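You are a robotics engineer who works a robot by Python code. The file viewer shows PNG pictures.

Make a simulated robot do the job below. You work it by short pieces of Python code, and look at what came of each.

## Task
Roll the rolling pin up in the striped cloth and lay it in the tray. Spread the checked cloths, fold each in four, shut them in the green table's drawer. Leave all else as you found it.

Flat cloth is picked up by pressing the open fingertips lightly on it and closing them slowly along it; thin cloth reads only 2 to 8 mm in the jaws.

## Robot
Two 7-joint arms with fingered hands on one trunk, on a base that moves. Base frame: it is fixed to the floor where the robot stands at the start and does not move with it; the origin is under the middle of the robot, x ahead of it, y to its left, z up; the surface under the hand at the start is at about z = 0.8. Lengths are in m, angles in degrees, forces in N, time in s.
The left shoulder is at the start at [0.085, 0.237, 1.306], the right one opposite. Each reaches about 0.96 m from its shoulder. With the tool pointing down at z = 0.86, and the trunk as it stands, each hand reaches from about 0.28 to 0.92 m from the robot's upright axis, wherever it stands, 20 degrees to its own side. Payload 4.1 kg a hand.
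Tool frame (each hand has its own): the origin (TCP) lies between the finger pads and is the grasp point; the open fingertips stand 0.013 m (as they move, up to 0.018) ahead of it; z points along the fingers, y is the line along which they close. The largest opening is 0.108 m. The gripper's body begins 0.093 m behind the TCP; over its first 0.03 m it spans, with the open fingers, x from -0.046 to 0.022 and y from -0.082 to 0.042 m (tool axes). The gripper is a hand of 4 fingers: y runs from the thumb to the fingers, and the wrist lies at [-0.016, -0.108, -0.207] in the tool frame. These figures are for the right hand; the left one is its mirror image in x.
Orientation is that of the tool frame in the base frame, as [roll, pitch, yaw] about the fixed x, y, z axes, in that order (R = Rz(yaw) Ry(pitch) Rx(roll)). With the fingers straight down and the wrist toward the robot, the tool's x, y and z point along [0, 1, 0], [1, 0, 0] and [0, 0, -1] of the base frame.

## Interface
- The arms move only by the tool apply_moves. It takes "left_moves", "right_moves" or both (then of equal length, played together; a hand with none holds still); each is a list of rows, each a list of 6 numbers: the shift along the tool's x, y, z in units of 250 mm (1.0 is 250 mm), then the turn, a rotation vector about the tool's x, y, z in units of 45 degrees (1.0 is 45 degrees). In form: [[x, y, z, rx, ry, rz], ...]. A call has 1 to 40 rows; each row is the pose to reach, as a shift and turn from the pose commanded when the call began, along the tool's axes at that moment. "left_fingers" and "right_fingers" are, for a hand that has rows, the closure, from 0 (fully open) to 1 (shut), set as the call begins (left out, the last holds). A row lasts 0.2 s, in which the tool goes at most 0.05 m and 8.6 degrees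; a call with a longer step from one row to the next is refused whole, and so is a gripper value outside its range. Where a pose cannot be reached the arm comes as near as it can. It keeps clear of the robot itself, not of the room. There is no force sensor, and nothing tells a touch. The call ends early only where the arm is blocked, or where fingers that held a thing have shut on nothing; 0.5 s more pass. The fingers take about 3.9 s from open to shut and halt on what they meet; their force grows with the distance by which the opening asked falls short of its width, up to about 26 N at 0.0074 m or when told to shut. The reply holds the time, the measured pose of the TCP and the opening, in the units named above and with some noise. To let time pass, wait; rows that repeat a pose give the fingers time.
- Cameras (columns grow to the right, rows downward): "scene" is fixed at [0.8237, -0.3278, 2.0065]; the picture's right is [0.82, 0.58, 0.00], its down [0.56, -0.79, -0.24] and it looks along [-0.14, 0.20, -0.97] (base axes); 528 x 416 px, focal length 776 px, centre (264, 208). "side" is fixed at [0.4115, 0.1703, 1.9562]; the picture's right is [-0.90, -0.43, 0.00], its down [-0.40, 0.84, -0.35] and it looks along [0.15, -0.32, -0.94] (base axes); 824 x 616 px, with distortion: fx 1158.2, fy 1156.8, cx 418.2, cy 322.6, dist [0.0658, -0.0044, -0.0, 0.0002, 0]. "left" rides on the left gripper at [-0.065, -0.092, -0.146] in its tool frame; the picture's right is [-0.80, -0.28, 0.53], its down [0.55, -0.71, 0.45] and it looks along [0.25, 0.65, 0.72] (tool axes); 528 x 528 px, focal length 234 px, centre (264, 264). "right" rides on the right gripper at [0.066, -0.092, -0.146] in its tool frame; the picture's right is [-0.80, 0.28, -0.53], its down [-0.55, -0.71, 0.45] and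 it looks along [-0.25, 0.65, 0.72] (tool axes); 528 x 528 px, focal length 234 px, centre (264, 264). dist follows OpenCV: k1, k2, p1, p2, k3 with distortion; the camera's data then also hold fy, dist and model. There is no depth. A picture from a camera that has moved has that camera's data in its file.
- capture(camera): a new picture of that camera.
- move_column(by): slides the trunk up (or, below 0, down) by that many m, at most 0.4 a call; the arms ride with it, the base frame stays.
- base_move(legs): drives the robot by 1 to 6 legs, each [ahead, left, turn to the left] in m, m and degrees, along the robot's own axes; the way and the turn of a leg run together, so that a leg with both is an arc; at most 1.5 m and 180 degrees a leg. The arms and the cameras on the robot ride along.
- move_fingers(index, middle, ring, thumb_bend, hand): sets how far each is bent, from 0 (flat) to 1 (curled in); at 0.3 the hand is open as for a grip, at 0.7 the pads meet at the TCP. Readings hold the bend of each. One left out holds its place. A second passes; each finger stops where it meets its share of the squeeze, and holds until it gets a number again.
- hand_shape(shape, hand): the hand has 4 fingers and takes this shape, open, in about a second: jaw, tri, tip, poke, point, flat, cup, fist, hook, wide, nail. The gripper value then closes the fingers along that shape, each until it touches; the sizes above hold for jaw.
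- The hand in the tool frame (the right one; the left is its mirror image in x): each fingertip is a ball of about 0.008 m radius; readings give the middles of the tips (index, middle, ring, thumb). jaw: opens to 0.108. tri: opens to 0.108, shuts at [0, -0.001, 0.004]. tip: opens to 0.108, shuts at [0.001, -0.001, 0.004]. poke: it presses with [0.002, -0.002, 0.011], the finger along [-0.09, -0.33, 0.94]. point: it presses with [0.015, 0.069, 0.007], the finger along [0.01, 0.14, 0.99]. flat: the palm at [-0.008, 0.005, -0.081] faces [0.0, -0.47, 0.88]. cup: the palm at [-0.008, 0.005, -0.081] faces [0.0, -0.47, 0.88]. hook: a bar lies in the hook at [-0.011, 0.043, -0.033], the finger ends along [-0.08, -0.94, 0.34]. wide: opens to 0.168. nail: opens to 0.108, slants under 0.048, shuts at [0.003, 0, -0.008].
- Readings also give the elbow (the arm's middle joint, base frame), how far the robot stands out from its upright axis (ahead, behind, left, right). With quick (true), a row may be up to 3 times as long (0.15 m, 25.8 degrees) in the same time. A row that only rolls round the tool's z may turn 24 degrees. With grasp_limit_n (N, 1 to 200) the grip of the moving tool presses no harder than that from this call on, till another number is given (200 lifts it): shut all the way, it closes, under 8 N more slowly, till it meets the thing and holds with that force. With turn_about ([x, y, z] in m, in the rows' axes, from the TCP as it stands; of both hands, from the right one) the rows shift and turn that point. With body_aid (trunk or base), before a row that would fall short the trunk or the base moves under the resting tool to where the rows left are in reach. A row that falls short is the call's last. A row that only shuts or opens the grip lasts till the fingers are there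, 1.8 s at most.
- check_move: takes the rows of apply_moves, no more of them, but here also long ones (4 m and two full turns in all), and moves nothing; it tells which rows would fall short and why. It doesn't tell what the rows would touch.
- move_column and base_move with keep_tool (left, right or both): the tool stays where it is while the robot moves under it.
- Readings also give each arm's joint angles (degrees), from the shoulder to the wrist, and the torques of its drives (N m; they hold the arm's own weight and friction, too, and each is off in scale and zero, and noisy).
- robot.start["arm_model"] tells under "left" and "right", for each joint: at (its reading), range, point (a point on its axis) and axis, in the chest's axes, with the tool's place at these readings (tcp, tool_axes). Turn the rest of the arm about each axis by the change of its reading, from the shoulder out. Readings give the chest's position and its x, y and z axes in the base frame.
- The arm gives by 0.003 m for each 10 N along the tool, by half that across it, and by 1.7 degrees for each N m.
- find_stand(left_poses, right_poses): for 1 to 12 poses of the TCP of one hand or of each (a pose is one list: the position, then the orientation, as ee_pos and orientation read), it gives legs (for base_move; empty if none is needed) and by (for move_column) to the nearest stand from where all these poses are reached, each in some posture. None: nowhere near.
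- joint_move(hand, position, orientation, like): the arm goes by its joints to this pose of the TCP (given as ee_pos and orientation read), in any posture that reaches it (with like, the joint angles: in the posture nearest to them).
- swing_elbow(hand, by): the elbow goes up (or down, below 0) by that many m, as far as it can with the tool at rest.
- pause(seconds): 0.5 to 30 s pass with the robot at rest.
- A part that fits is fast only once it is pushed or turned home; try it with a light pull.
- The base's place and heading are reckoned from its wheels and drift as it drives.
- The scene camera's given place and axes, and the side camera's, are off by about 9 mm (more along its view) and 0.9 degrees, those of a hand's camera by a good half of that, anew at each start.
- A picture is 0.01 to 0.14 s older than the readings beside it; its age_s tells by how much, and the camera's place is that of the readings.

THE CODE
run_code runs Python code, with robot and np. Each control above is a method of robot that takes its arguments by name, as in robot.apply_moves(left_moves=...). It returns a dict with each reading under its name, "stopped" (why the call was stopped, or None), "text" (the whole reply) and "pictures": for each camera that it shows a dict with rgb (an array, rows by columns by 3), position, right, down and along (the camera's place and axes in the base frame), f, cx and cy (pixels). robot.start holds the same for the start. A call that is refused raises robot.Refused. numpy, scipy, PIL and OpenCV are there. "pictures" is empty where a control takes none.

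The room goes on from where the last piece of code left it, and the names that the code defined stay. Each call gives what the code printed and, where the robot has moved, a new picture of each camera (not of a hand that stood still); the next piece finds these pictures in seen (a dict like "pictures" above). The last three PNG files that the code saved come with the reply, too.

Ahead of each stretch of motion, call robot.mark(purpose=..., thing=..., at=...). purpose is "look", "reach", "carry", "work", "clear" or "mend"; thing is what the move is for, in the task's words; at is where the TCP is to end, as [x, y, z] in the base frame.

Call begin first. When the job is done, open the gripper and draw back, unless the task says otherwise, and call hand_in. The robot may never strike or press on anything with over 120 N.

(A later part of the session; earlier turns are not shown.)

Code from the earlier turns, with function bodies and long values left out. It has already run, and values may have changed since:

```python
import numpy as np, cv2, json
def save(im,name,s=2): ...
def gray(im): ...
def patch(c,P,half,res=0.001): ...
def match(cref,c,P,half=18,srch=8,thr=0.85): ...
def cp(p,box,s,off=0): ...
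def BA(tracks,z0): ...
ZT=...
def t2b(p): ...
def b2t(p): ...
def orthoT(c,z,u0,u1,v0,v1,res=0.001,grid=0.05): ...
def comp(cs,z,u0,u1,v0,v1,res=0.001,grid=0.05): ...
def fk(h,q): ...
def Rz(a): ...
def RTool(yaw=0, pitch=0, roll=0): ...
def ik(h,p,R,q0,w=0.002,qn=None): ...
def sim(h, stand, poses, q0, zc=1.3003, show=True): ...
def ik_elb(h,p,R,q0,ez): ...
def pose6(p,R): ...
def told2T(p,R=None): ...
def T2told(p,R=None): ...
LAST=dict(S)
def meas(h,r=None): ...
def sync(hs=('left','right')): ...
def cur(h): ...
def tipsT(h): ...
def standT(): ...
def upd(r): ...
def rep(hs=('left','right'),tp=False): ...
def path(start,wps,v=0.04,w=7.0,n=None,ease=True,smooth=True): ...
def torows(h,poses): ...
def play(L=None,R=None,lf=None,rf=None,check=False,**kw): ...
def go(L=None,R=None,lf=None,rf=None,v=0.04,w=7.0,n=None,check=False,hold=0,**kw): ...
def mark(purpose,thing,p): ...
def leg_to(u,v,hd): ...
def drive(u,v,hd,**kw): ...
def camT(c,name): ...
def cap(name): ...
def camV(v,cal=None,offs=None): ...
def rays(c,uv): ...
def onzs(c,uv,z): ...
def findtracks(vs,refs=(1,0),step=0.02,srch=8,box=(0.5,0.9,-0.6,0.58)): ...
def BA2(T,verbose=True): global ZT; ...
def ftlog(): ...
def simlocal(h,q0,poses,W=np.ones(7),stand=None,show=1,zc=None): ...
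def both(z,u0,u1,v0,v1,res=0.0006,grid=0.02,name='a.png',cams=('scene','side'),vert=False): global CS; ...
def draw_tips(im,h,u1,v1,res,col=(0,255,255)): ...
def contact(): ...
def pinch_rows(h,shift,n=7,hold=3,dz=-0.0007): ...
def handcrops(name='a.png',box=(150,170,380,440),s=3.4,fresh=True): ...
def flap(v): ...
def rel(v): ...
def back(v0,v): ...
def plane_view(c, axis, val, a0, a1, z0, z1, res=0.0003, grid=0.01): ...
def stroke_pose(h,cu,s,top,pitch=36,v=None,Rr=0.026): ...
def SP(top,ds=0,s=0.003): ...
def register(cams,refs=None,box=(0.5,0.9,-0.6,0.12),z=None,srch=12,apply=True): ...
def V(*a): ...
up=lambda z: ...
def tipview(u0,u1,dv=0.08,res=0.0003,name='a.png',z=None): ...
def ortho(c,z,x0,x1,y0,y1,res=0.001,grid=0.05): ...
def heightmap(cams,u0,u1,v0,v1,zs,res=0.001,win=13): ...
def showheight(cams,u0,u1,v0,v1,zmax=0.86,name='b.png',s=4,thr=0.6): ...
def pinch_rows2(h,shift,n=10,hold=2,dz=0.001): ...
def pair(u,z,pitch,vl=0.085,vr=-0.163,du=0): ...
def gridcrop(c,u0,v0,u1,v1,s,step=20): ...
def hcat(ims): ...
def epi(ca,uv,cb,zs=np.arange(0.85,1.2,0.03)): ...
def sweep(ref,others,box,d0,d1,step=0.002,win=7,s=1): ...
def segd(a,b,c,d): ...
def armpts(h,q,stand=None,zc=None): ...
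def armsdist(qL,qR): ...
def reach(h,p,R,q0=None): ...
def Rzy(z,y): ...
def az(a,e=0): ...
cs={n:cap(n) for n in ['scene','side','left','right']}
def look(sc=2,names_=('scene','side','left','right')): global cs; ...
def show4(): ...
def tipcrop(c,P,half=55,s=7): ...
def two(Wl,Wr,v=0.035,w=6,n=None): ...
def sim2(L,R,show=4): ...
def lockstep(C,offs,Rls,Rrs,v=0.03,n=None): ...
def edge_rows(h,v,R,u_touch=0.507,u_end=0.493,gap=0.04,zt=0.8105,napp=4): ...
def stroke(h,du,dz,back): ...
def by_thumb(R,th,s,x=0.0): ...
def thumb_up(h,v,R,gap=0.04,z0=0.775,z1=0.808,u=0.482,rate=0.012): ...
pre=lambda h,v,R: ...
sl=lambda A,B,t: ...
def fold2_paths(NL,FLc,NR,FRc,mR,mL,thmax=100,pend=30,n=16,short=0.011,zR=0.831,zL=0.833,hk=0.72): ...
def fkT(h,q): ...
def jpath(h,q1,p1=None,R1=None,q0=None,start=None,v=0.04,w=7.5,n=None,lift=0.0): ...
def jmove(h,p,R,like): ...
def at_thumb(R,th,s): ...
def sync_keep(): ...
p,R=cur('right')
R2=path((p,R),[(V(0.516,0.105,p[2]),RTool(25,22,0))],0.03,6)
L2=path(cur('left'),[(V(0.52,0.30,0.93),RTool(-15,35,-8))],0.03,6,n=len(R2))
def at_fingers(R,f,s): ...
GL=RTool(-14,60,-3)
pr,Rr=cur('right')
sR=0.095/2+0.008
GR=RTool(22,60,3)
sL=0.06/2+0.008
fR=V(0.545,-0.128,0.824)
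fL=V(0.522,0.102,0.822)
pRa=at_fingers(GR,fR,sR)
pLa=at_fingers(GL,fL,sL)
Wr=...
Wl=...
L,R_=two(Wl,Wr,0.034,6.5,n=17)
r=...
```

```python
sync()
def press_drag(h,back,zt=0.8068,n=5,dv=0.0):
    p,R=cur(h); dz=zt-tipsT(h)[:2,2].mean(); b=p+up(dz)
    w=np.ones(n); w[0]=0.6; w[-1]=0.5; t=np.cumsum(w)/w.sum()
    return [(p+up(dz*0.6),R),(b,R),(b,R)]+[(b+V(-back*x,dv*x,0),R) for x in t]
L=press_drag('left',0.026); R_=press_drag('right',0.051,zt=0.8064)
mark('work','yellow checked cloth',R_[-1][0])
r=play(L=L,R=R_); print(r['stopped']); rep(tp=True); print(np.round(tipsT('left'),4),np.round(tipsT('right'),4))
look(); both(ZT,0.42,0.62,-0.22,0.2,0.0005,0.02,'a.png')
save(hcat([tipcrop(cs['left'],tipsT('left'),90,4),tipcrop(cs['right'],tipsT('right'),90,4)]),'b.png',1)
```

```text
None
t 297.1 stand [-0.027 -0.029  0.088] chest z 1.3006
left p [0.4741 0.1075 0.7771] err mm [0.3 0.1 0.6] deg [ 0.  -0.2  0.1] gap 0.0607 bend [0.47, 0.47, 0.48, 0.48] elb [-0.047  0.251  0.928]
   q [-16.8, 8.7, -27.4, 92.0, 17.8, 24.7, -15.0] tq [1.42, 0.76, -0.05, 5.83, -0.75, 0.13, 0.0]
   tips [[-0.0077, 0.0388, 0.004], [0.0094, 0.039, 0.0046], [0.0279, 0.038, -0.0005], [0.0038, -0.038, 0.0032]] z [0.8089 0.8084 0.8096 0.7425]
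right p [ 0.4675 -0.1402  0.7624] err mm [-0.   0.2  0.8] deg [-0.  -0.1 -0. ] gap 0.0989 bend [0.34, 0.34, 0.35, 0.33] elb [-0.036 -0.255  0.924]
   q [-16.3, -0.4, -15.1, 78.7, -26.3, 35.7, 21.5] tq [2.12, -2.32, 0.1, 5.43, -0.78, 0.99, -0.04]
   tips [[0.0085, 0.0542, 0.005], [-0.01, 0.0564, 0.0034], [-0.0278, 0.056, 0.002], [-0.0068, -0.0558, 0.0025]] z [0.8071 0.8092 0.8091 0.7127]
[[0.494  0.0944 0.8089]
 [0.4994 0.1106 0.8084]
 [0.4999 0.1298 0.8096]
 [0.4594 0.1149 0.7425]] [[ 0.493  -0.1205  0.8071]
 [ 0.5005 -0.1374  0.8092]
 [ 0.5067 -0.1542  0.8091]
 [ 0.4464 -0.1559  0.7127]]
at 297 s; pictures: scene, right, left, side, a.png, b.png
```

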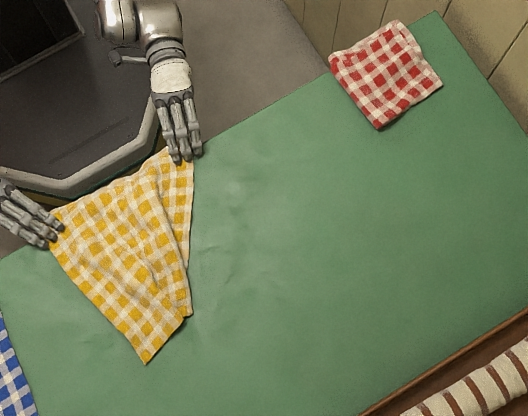

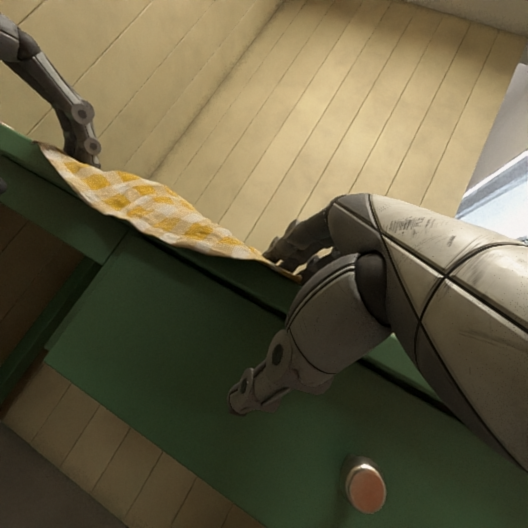

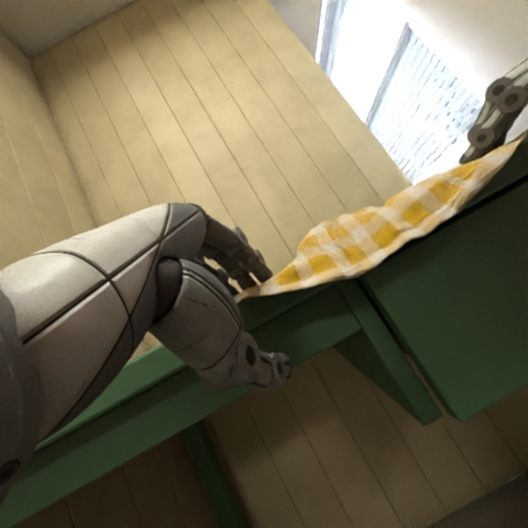

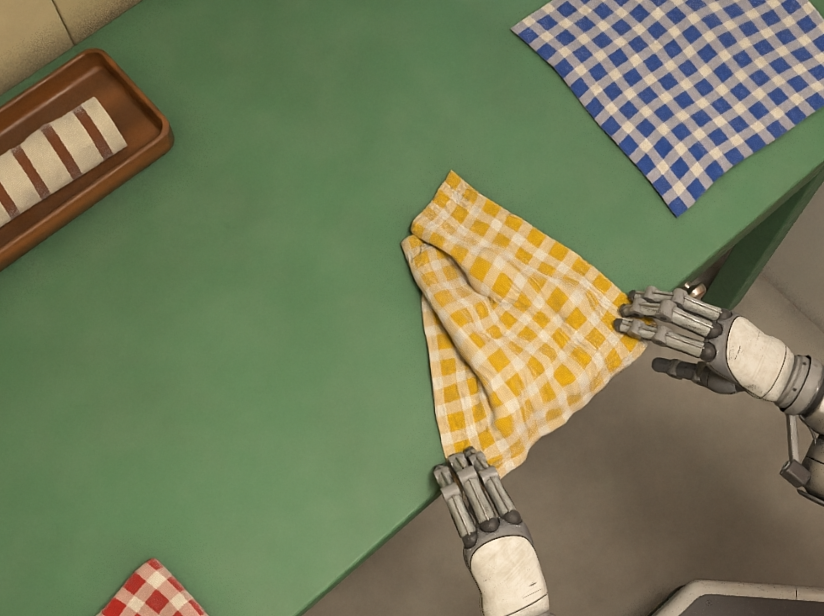

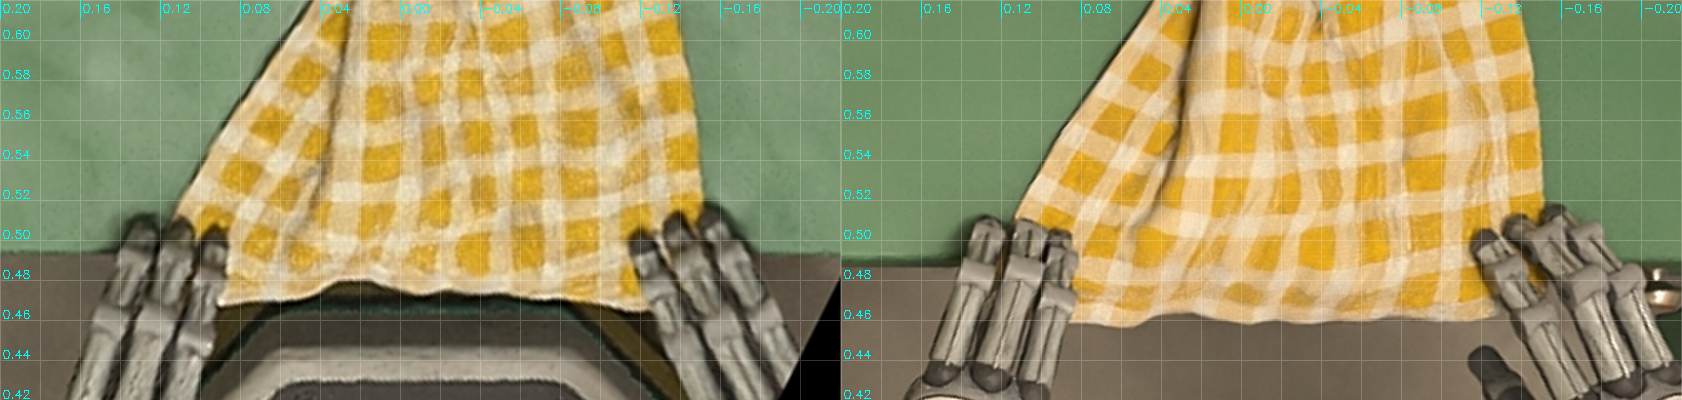

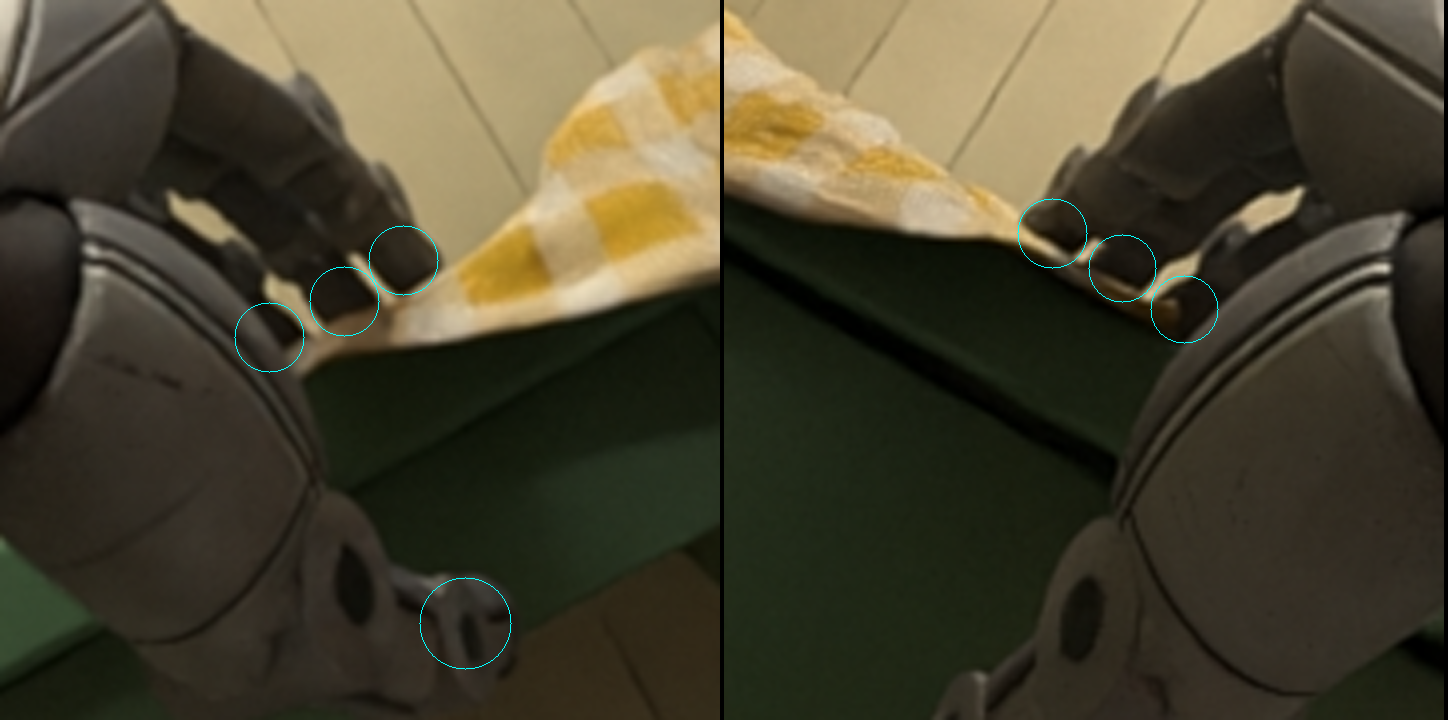

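```python
def narrow_rows(h,v,R,u=0.481,rate=0.015,nmin=3):
    tp=tipsT(h); s0=LAST[h+'_finger_gap']/2+0.008; th0=tp[3]
    n=max(nmin,int(np.ceil(((s0-0.028)/rate-0.15)/0.2))); rows=[]
    for k in range(1,n+1):
        s=max(0.028,s0-rate*(0.2*k+0.25)); x=min(1,k/(n-0.8))
        zt=0.8235-2*s*R[2,1]+0.001
        rows.append((by_thumb(R,V(th0[0]+(u-th0[0])*x,th0[1]+(v-th0[1])*x,min(zt,0.775)),s),R))
    rows.append((by_thumb(R,V(u,v,0.775),0.028),R))
    return rows
L=narrow_rows('left',0.105,GL); R_=narrow_rows('right',-0.133,GR); print(len(L),len(R_))
mark('reach','yellow checked cloth',V(0.48,-0.133,0.815))
r=play(L=L,R=R_,lf=0.63,rf=0.63,grasp_limit_n=12); print(r['stopped']); print(r['left_finger_gap'],r['right_finger_gap']); print(np.round(tipsT('left'),4),np.round(tipsT('right'),4))
look(); both(ZT,0.42,0.62,-0.22,0.2,0.0005,0.02,'a.png')
save(hcat([tipcrop(cs['left'],tipsT('left'),90,4),tipcrop(cs['right'],tipsT('right'),90,4)]),'b.png',1)
```

```text
4 11
None
0.04 0.0416
[[0.5064 0.0891 0.8218]
 [0.5113 0.1083 0.8215]
 [0.5136 0.126  0.8242]
 [0.4813 0.1075 0.7735]] [[ 0.5038 -0.1135  0.8233]
 [ 0.5108 -0.1312  0.8238]
 [ 0.5165 -0.1489  0.8249]
 [ 0.4796 -0.1345  0.7753]]
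at 300 s; pictures: scene, right, left, side, a.png, b.png
```

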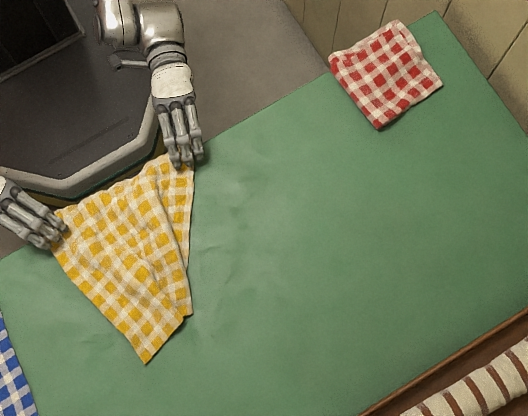

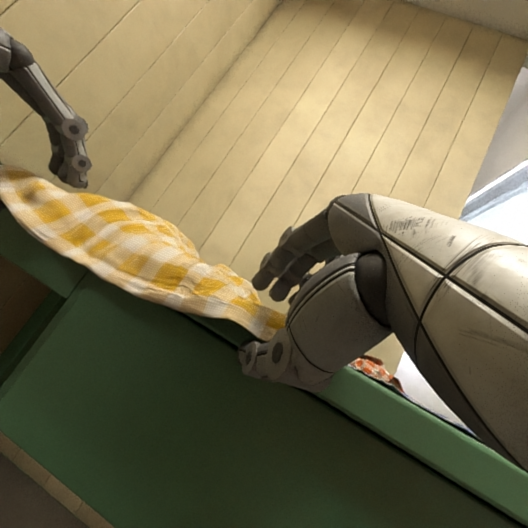

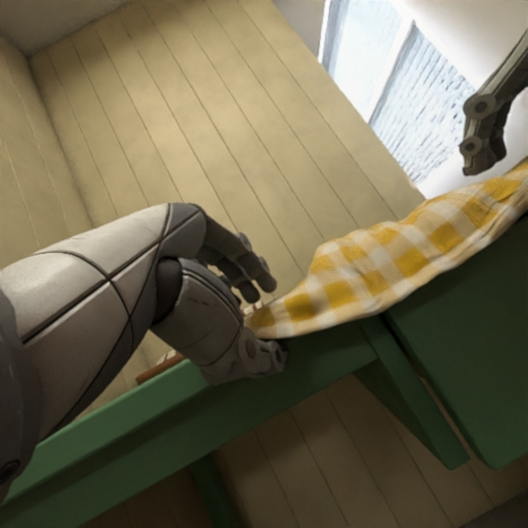

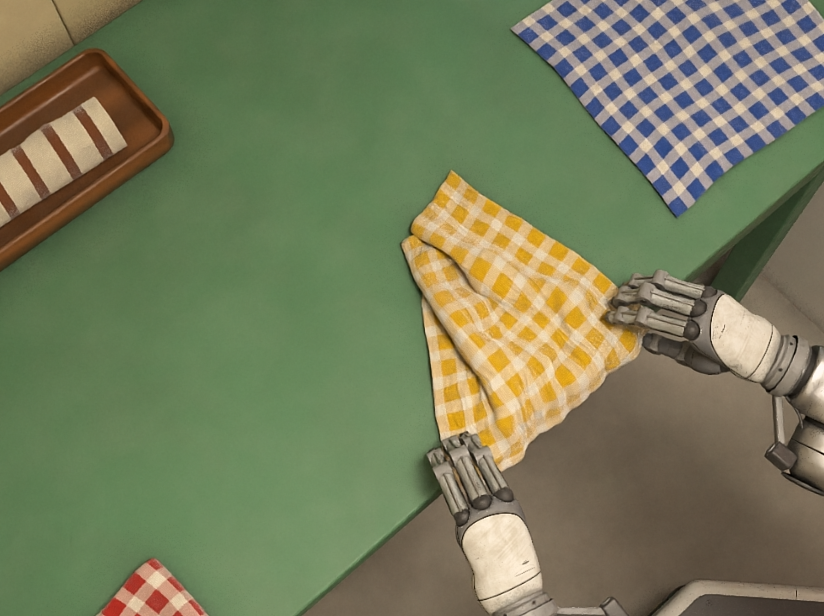

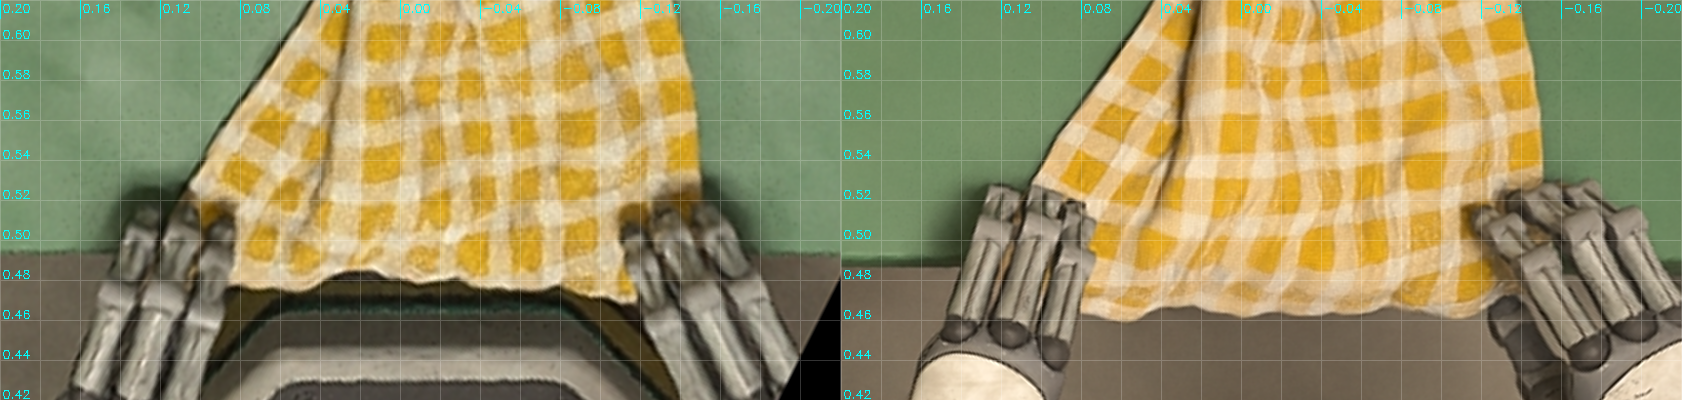

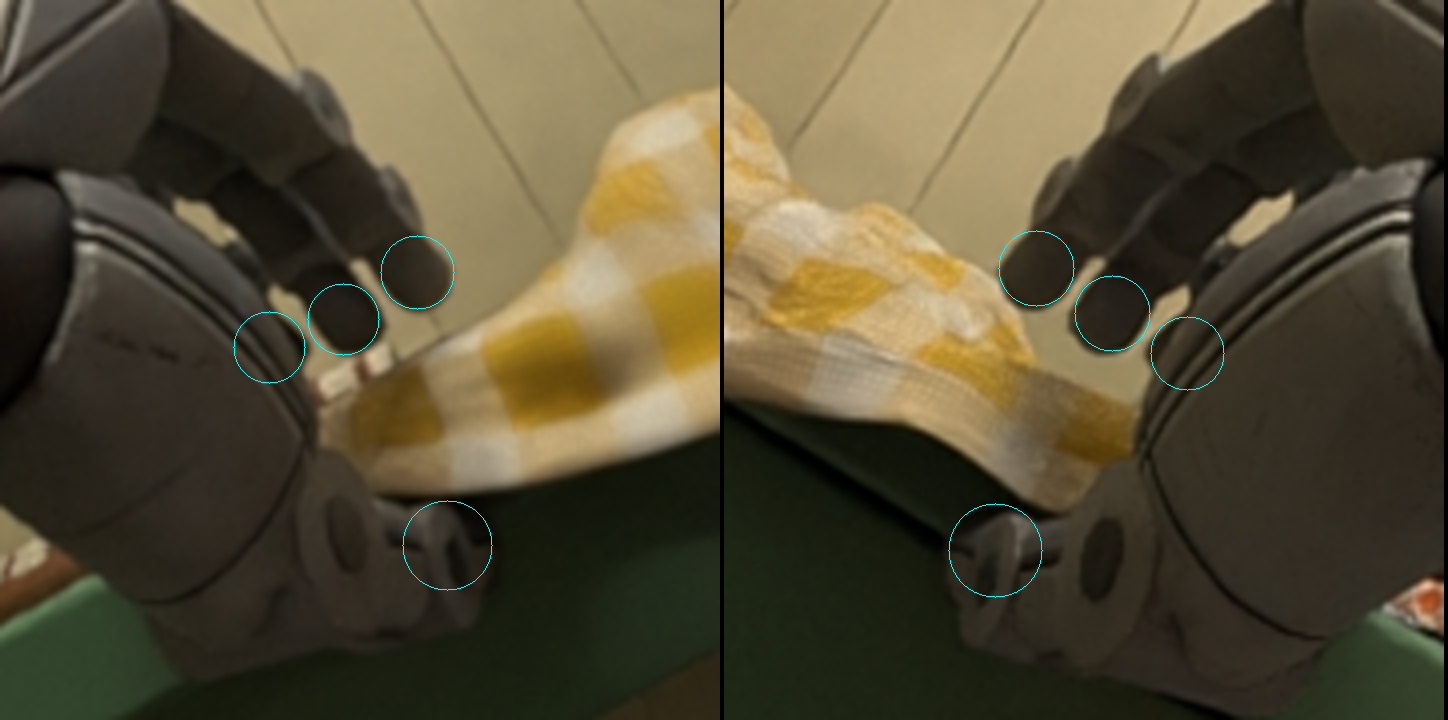

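```python
import inspect
look(); show4()
```

```text
at 300 s; pictures: a.png, b.png, c.png
```

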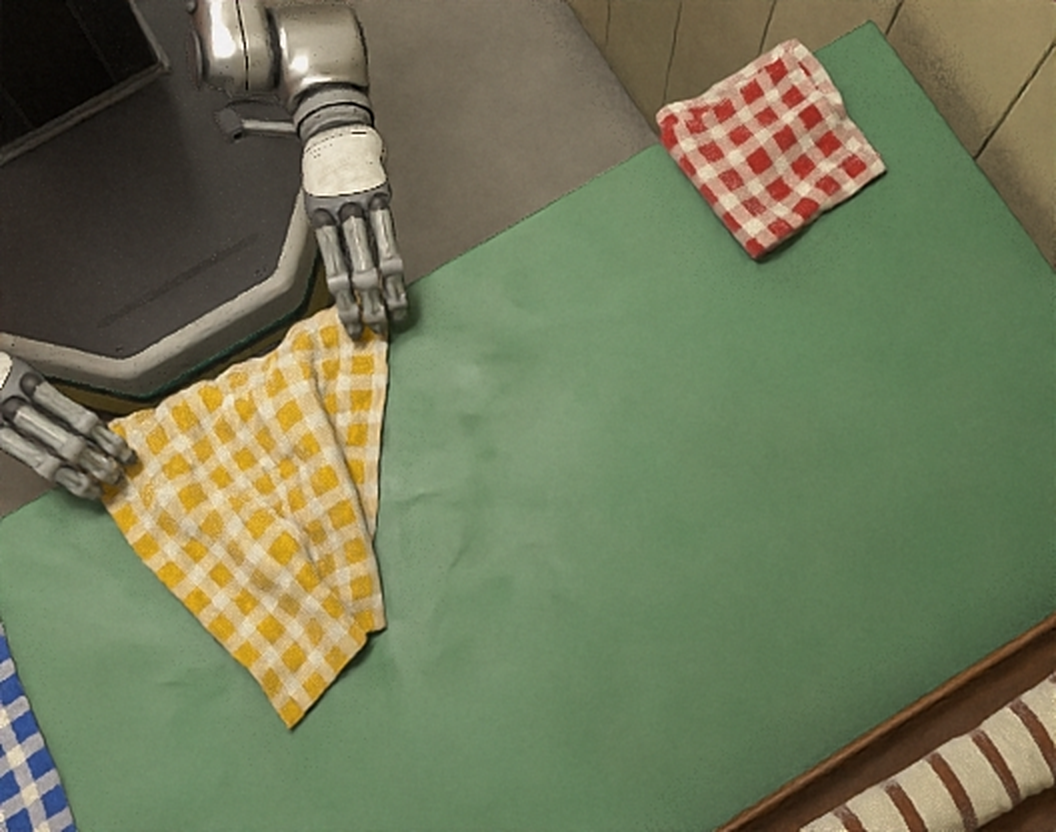

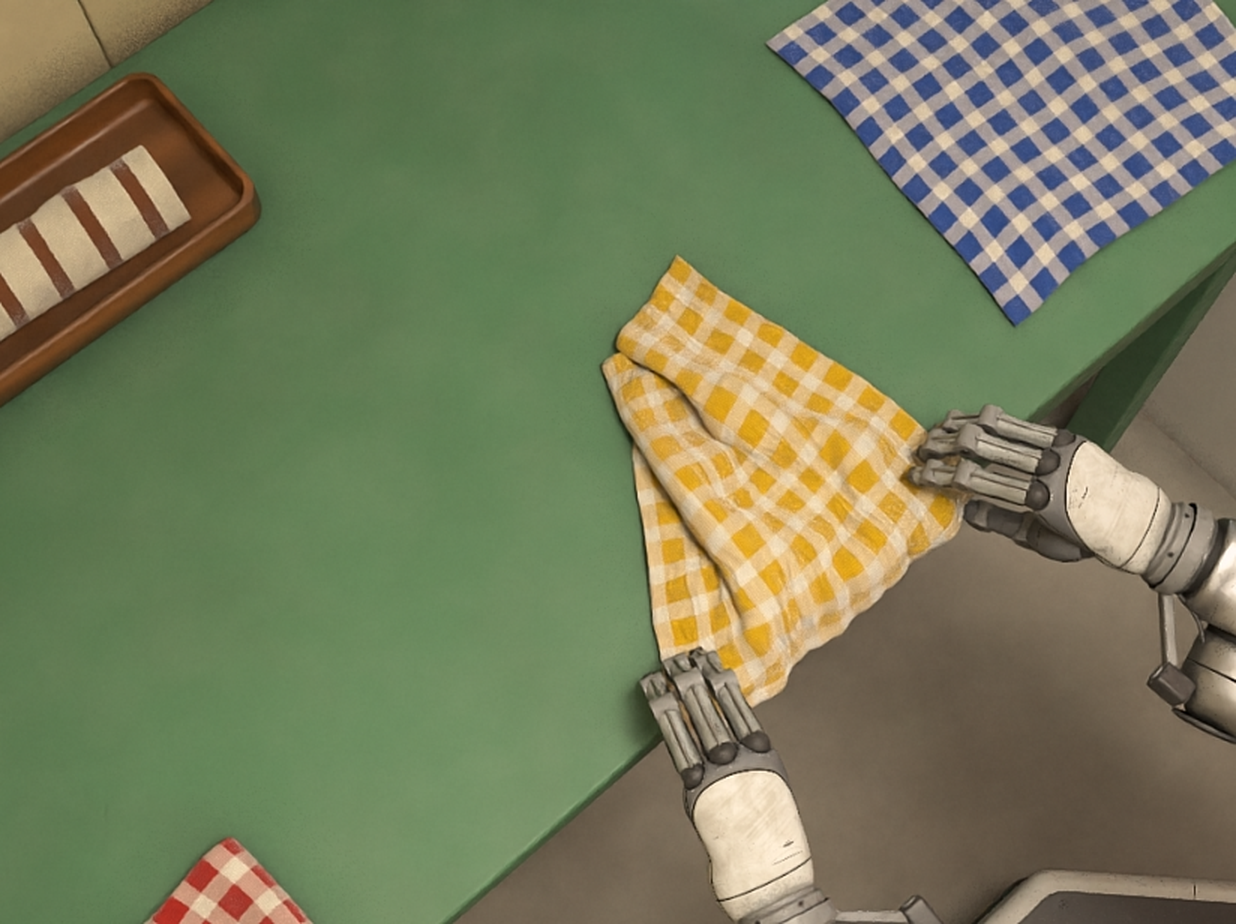

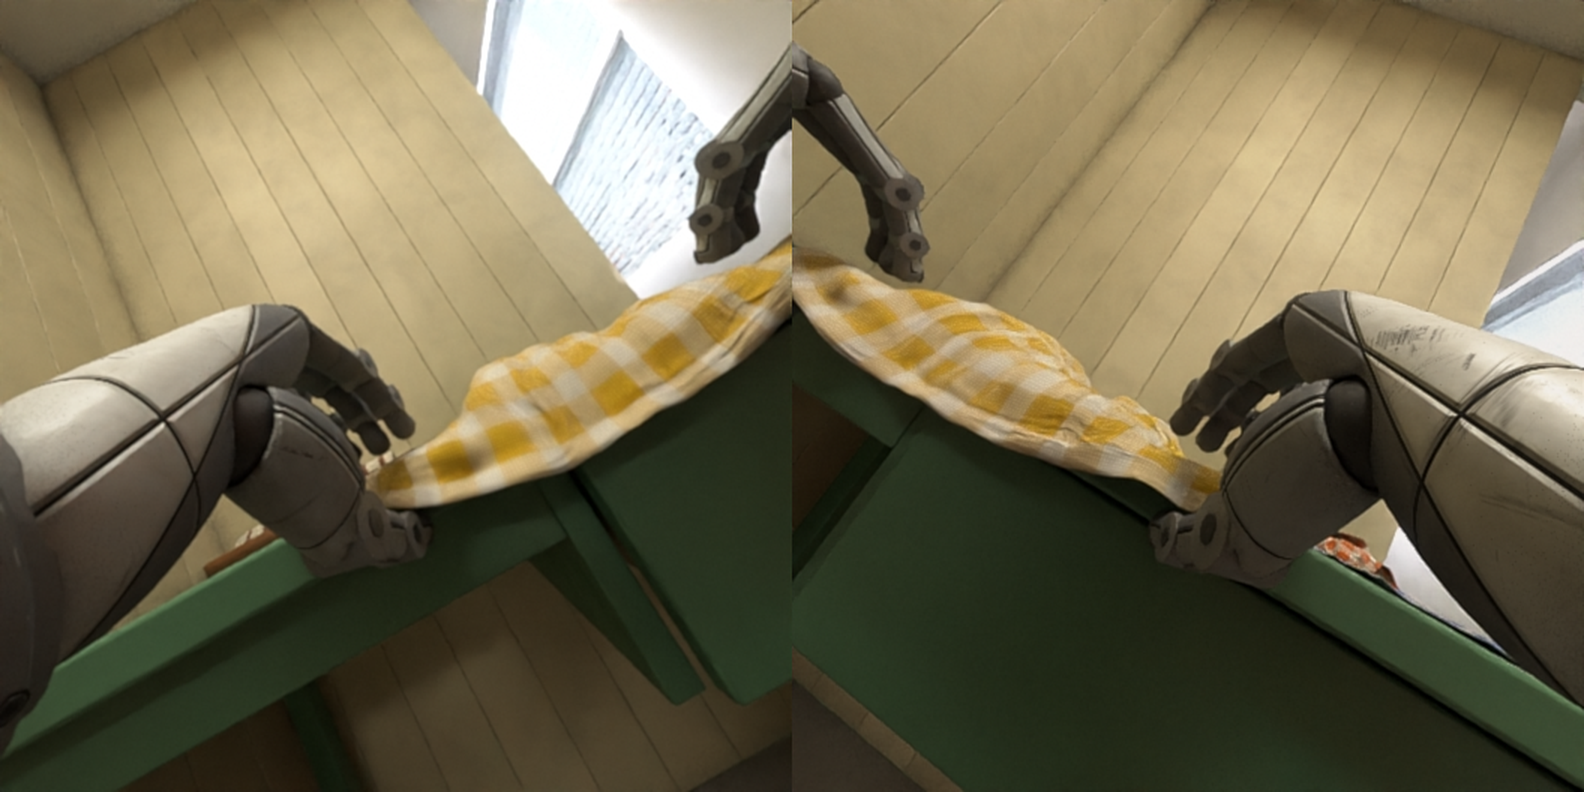

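```python
L=thumb_up('left',0.105,GL,u=0.481);R=thumb_up('right',-0.133,GR,u=0.481)
mark('reach','yellow checked cloth',L[-1][0])
r=play(L=L,R=R,lf=1,rf=1,grasp_limit_n=7)
rep(['left','right'],True)
look(); show4()
```

```text
t 303.8 stand [-0.027 -0.029  0.088] chest z 1.3006
left p [0.4791 0.1049 0.8143] err mm [ 0.7 -0.2 -0.4] deg [-0.1 -0.1 -0. ] gap 0.0 bend [0.7, 0.71, 0.72, 0.7] elb [-0.058  0.245  0.929]
   q [-18.4, 7.7, -25.9, 99.4, 16.4, 18.1, -14.8] tq [3.21, -0.95, 0.87, 9.08, -1.05, 1.25, 0.12]
   tips [[-0.0096, 0.0029, 0.0043], [0.0099, 0.0009, 0.0054], [0.0275, -0.0001, 0.0009], [-0.0009, -0.0095, 0.0048]] z [0.8149 0.8121 0.813  0.8037]
right p [ 0.4781 -0.1328  0.8149] err mm [-0.3  0.2  0.2] deg [-0.2 -0.3 -0.3] gap 0.0 bend [0.71, 0.71, 0.72, 0.7] elb [-0.047 -0.259  0.926]
   q [-17.8, 0.4, -17.3, 89.0, -29.1, 27.1, 25.2] tq [2.01, -1.88, -0.11, 6.6, -0.87, 1.11, -0.09]
   tips [[0.0077, 0.0023, 0.0041], [-0.0102, 0.0017, 0.0047], [-0.0277, 0.0001, -0.0002], [0.0011, -0.0109, 0.0039]] z [0.815  0.8138 0.8145 0.8035]
at 304 s; pictures: scene, right, left, side, a.png, b.png, c.png
```

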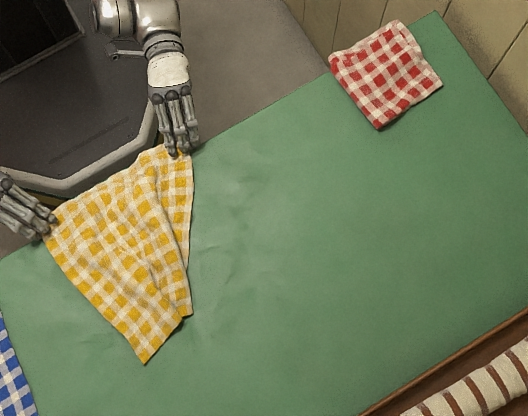

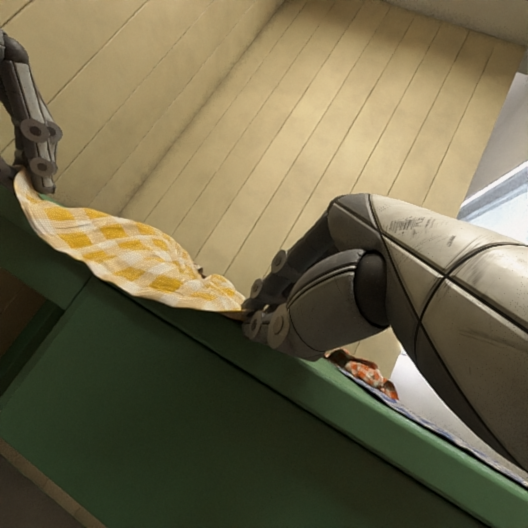

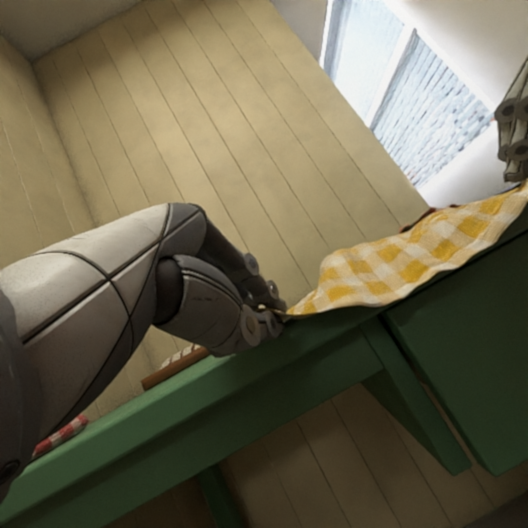

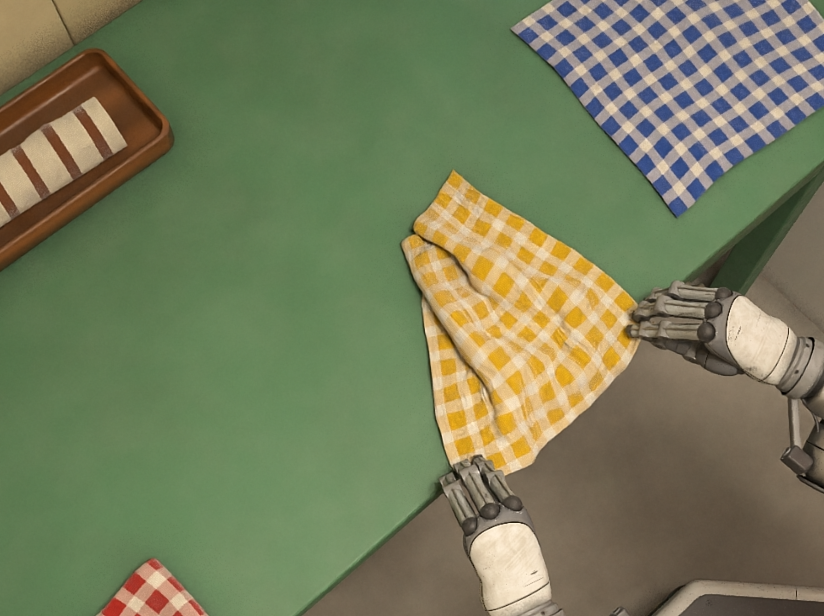

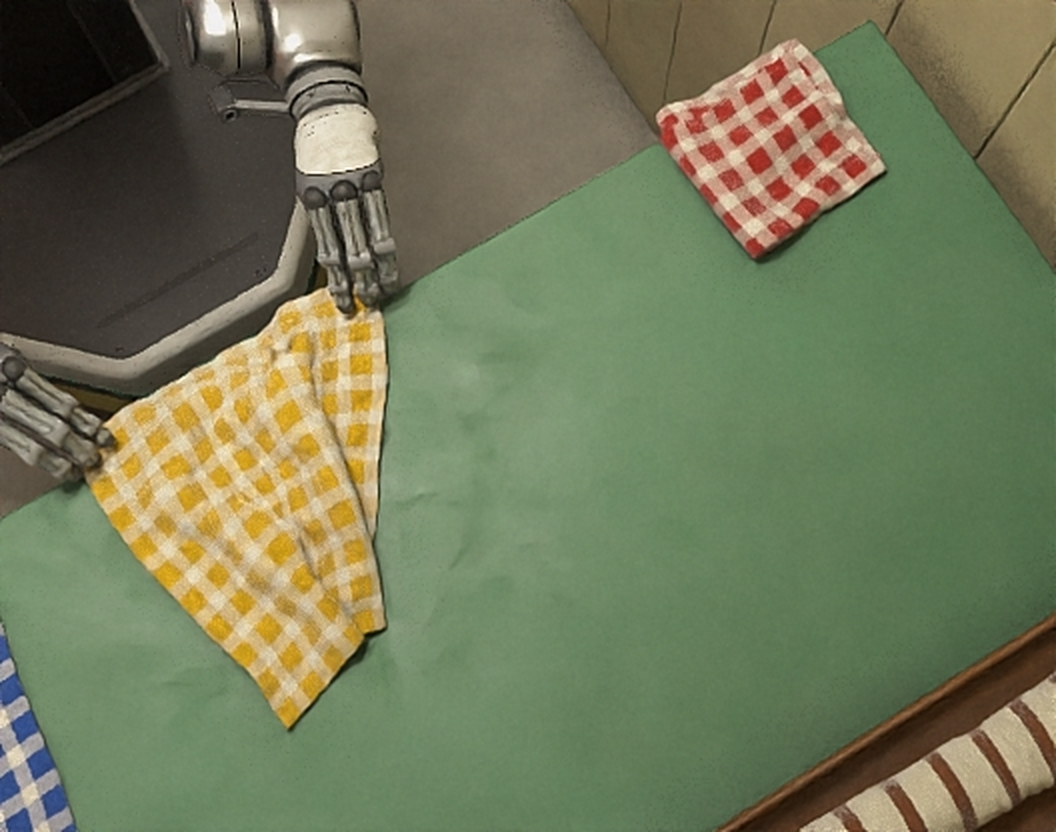

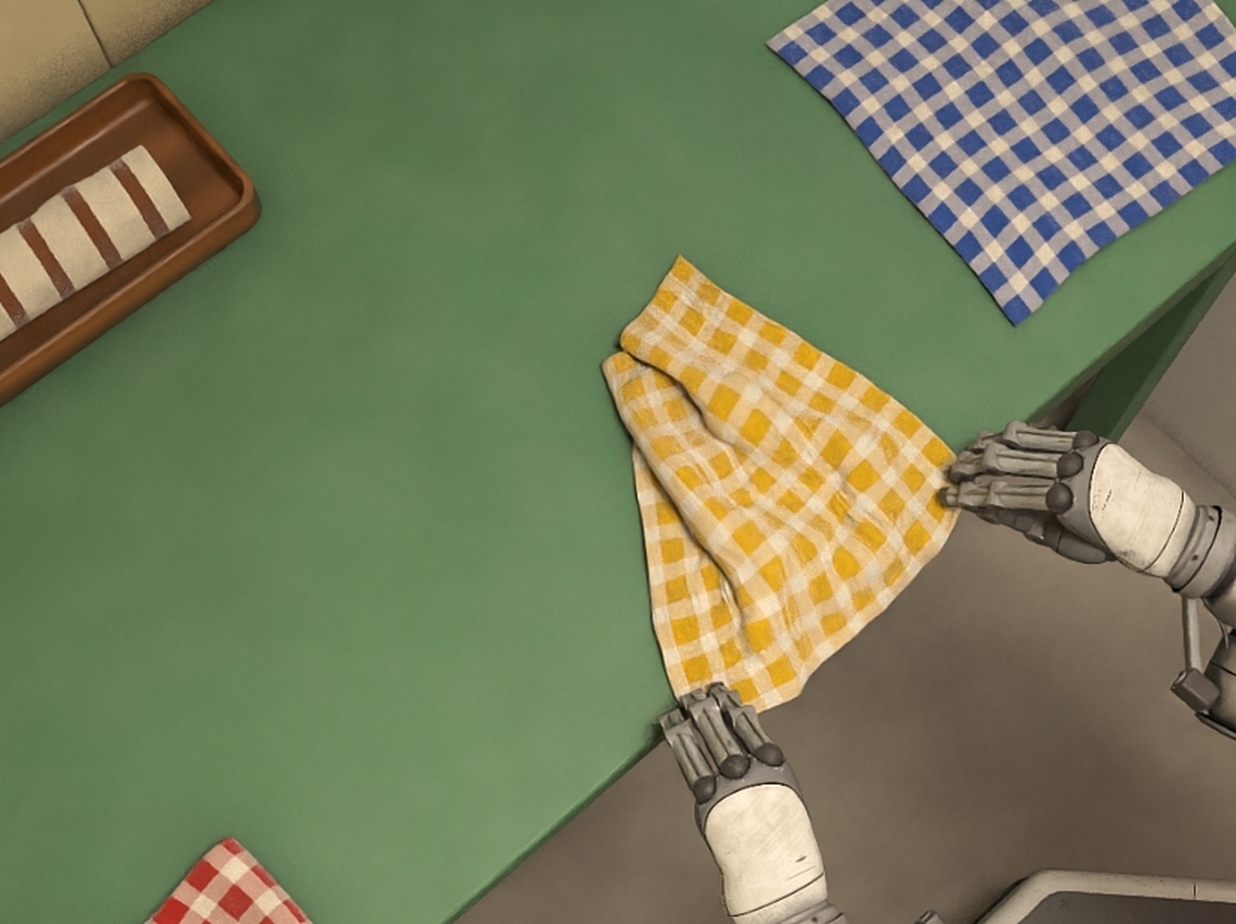

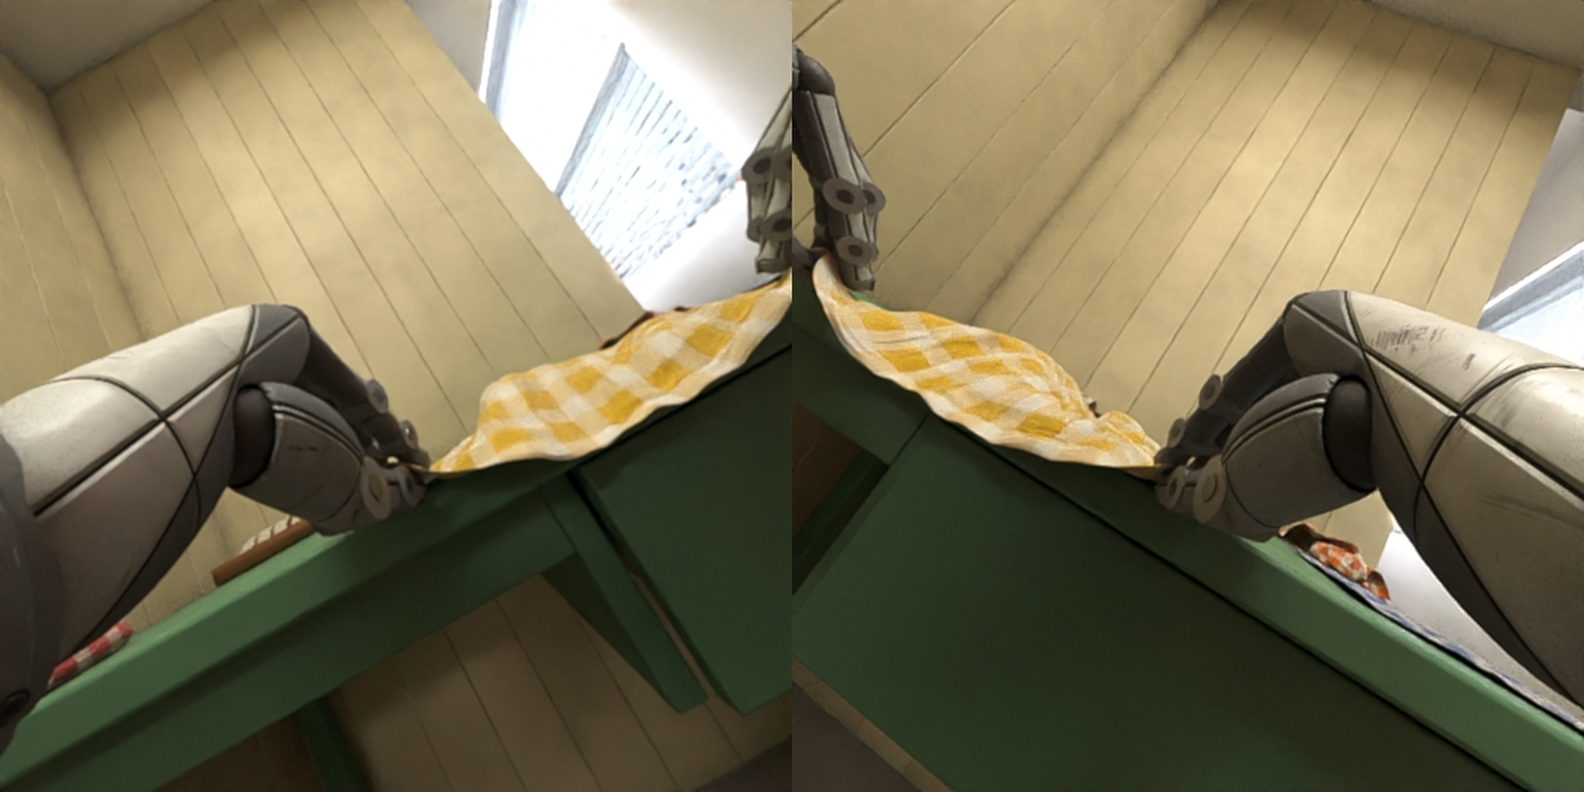

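```python
pl,Rl=cur('left'); pr,Rr=cur('right'); c0=(pl+pr)/2; o0=(pl-pr)/2; vc=c0[1]; print(c0,o0)
HL=RTool(0,8,-14); HR=RTool(0,8,22)
C=[c0,V(0.485,vc,0.87),V(0.52,vc,0.98),V(0.54,vc,1.08),V(0.51,vc,1.125)]
offs=[o0,V(0,0.121,0),V(0,0.125,0),V(0,0.127,0),V(0,0.128,0)]
ts=[0,0.12,0.5,0.9,1]
L,R=lockstep(C,offs,[sl(Rl,HL,t) for t in ts],[sl(Rr,HR,t) for t in ts],v=0.028)
print(len(L)); sim2(L,R)
r=play(L=L,R=R,check=True)
if 'every row is in reach' in r['text']:
    mark('work','yellow checked cloth',L[-1][0])
    r=play(L=L,R=R,lf=1,rf=1,grasp_limit_n=12)
    rep(['left','right'],True)
    look(); show4()
```

```text
[ 0.4784 -0.014   0.8147] [-0.     0.119  0.   ]
14
0 [0.48  0.106 0.829] err 0.000 [-19   7 -25 104  16  12 -15] elb [-0.064  0.238  0.93 ]
4 [0.503 0.109 0.929] err 0.000 [-17  -6 -16 126   7 -32  -9] elb [-0.037  0.159  0.927]
8 [0.533 0.112 1.029] err 0.000 [  7 -12  -9 134  -4 -81   4] elb [0.118 0.125 0.933]
12 [0.517 0.114 1.118] err 0.013 [  31  -11   -2  136   -6 -115   12] elb [0.253 0.114 0.99 ]
13 [0.51  0.114 1.125] err 0.026 [  33  -12   -2  137   -6 -115   12] elb [0.261 0.111 0.996]
0 [ 0.48  -0.133  0.829] err 0.000 [-18   2 -19  93 -30  22  29] elb [-0.05  -0.268  0.926]
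4 [ 0.503 -0.137  0.929] err 0.000 [ -9  20 -33 117 -28 -22  50] elb [ 0.006 -0.382  0.935]
8 [ 0.533 -0.14   1.029] err 0.000 [ 14  30 -36 134   1 -68  56] elb [ 0.162 -0.441  0.978]
12 [ 0.517 -0.142  1.118] err 0.000 [ 31  31 -27 141  26 -99  66] elb [ 0.269 -0.432  1.032]
13 [ 0.51  -0.142  1.125] err 0.000 [  32   31  -27  143   27 -101   67] elb [ 0.274 -0.431  1.035]
min arm dist 0.27
every row is in reach
left fingertips at the last pose, as now bent (base frame): [[0.516, -0.112, 1.123], [0.522, -0.095, 1.118], [0.528, -0.078, 1.117], [0.508, -0.1, 1.12]]
right fingertips at the last pose, as now bent (base frame): [[0.419, -0.329, 1.125], [0.414, -0.345, 1.117], [0.405, -0.361, 1.115], [0.405, -0.33, 1.12]]
t 307.9 stand [-0.027 -0.029  0.088] chest z 1.3007
left p [0.5095 0.1156 1.1241] err mm [-0.5  1.6 -0.9] deg [-0.2 -0.2 -0.2] gap 0.0 bend [0.69, 0.71, 0.72, 0.7] elb [0.272 0.305 1.002]
   q [30.5, 18.9, -19.1, 142.3, 18.7, -114.4, 49.3] tq [17.08, 4.29, 3.7, 3.59, -0.76, 1.0, 0.11]
   tips [[-0.01, 0.0029, 0.005], [0.0099, 0.0009, 0.0054], [0.0275, -0.0001, 0.0009], [-0.0014, -0.0065, 0.0031]] z [1.1222 1.1166 1.1165 1.1205]
right p [ 0.5086 -0.1408  1.1252] err mm [-1.4  1.2  0.2] deg [ 0.  -0.4 -0.1] gap 0.0 bend [0.7, 0.71, 0.72, 0.7] elb [ 0.272 -0.415  1.024]
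   q [30.7, 28.2, -25.4, 143.6, 25.2, -103.4, 65.0] tq [10.37, 3.17, 4.98, 2.91, -1.53, 0.98, -0.11]
   tips [[0.0108, 0.0008, 0.0039], [-0.0102, 0.0013, 0.0044], [-0.0277, 0.0001, -0.0002], [0.0005, -0.0081, 0.0027]] z [1.1258 1.1176 1.1151 1.1217]
at 308 s; pictures: scene, right, left, side, a.png, b.png, c.png
```

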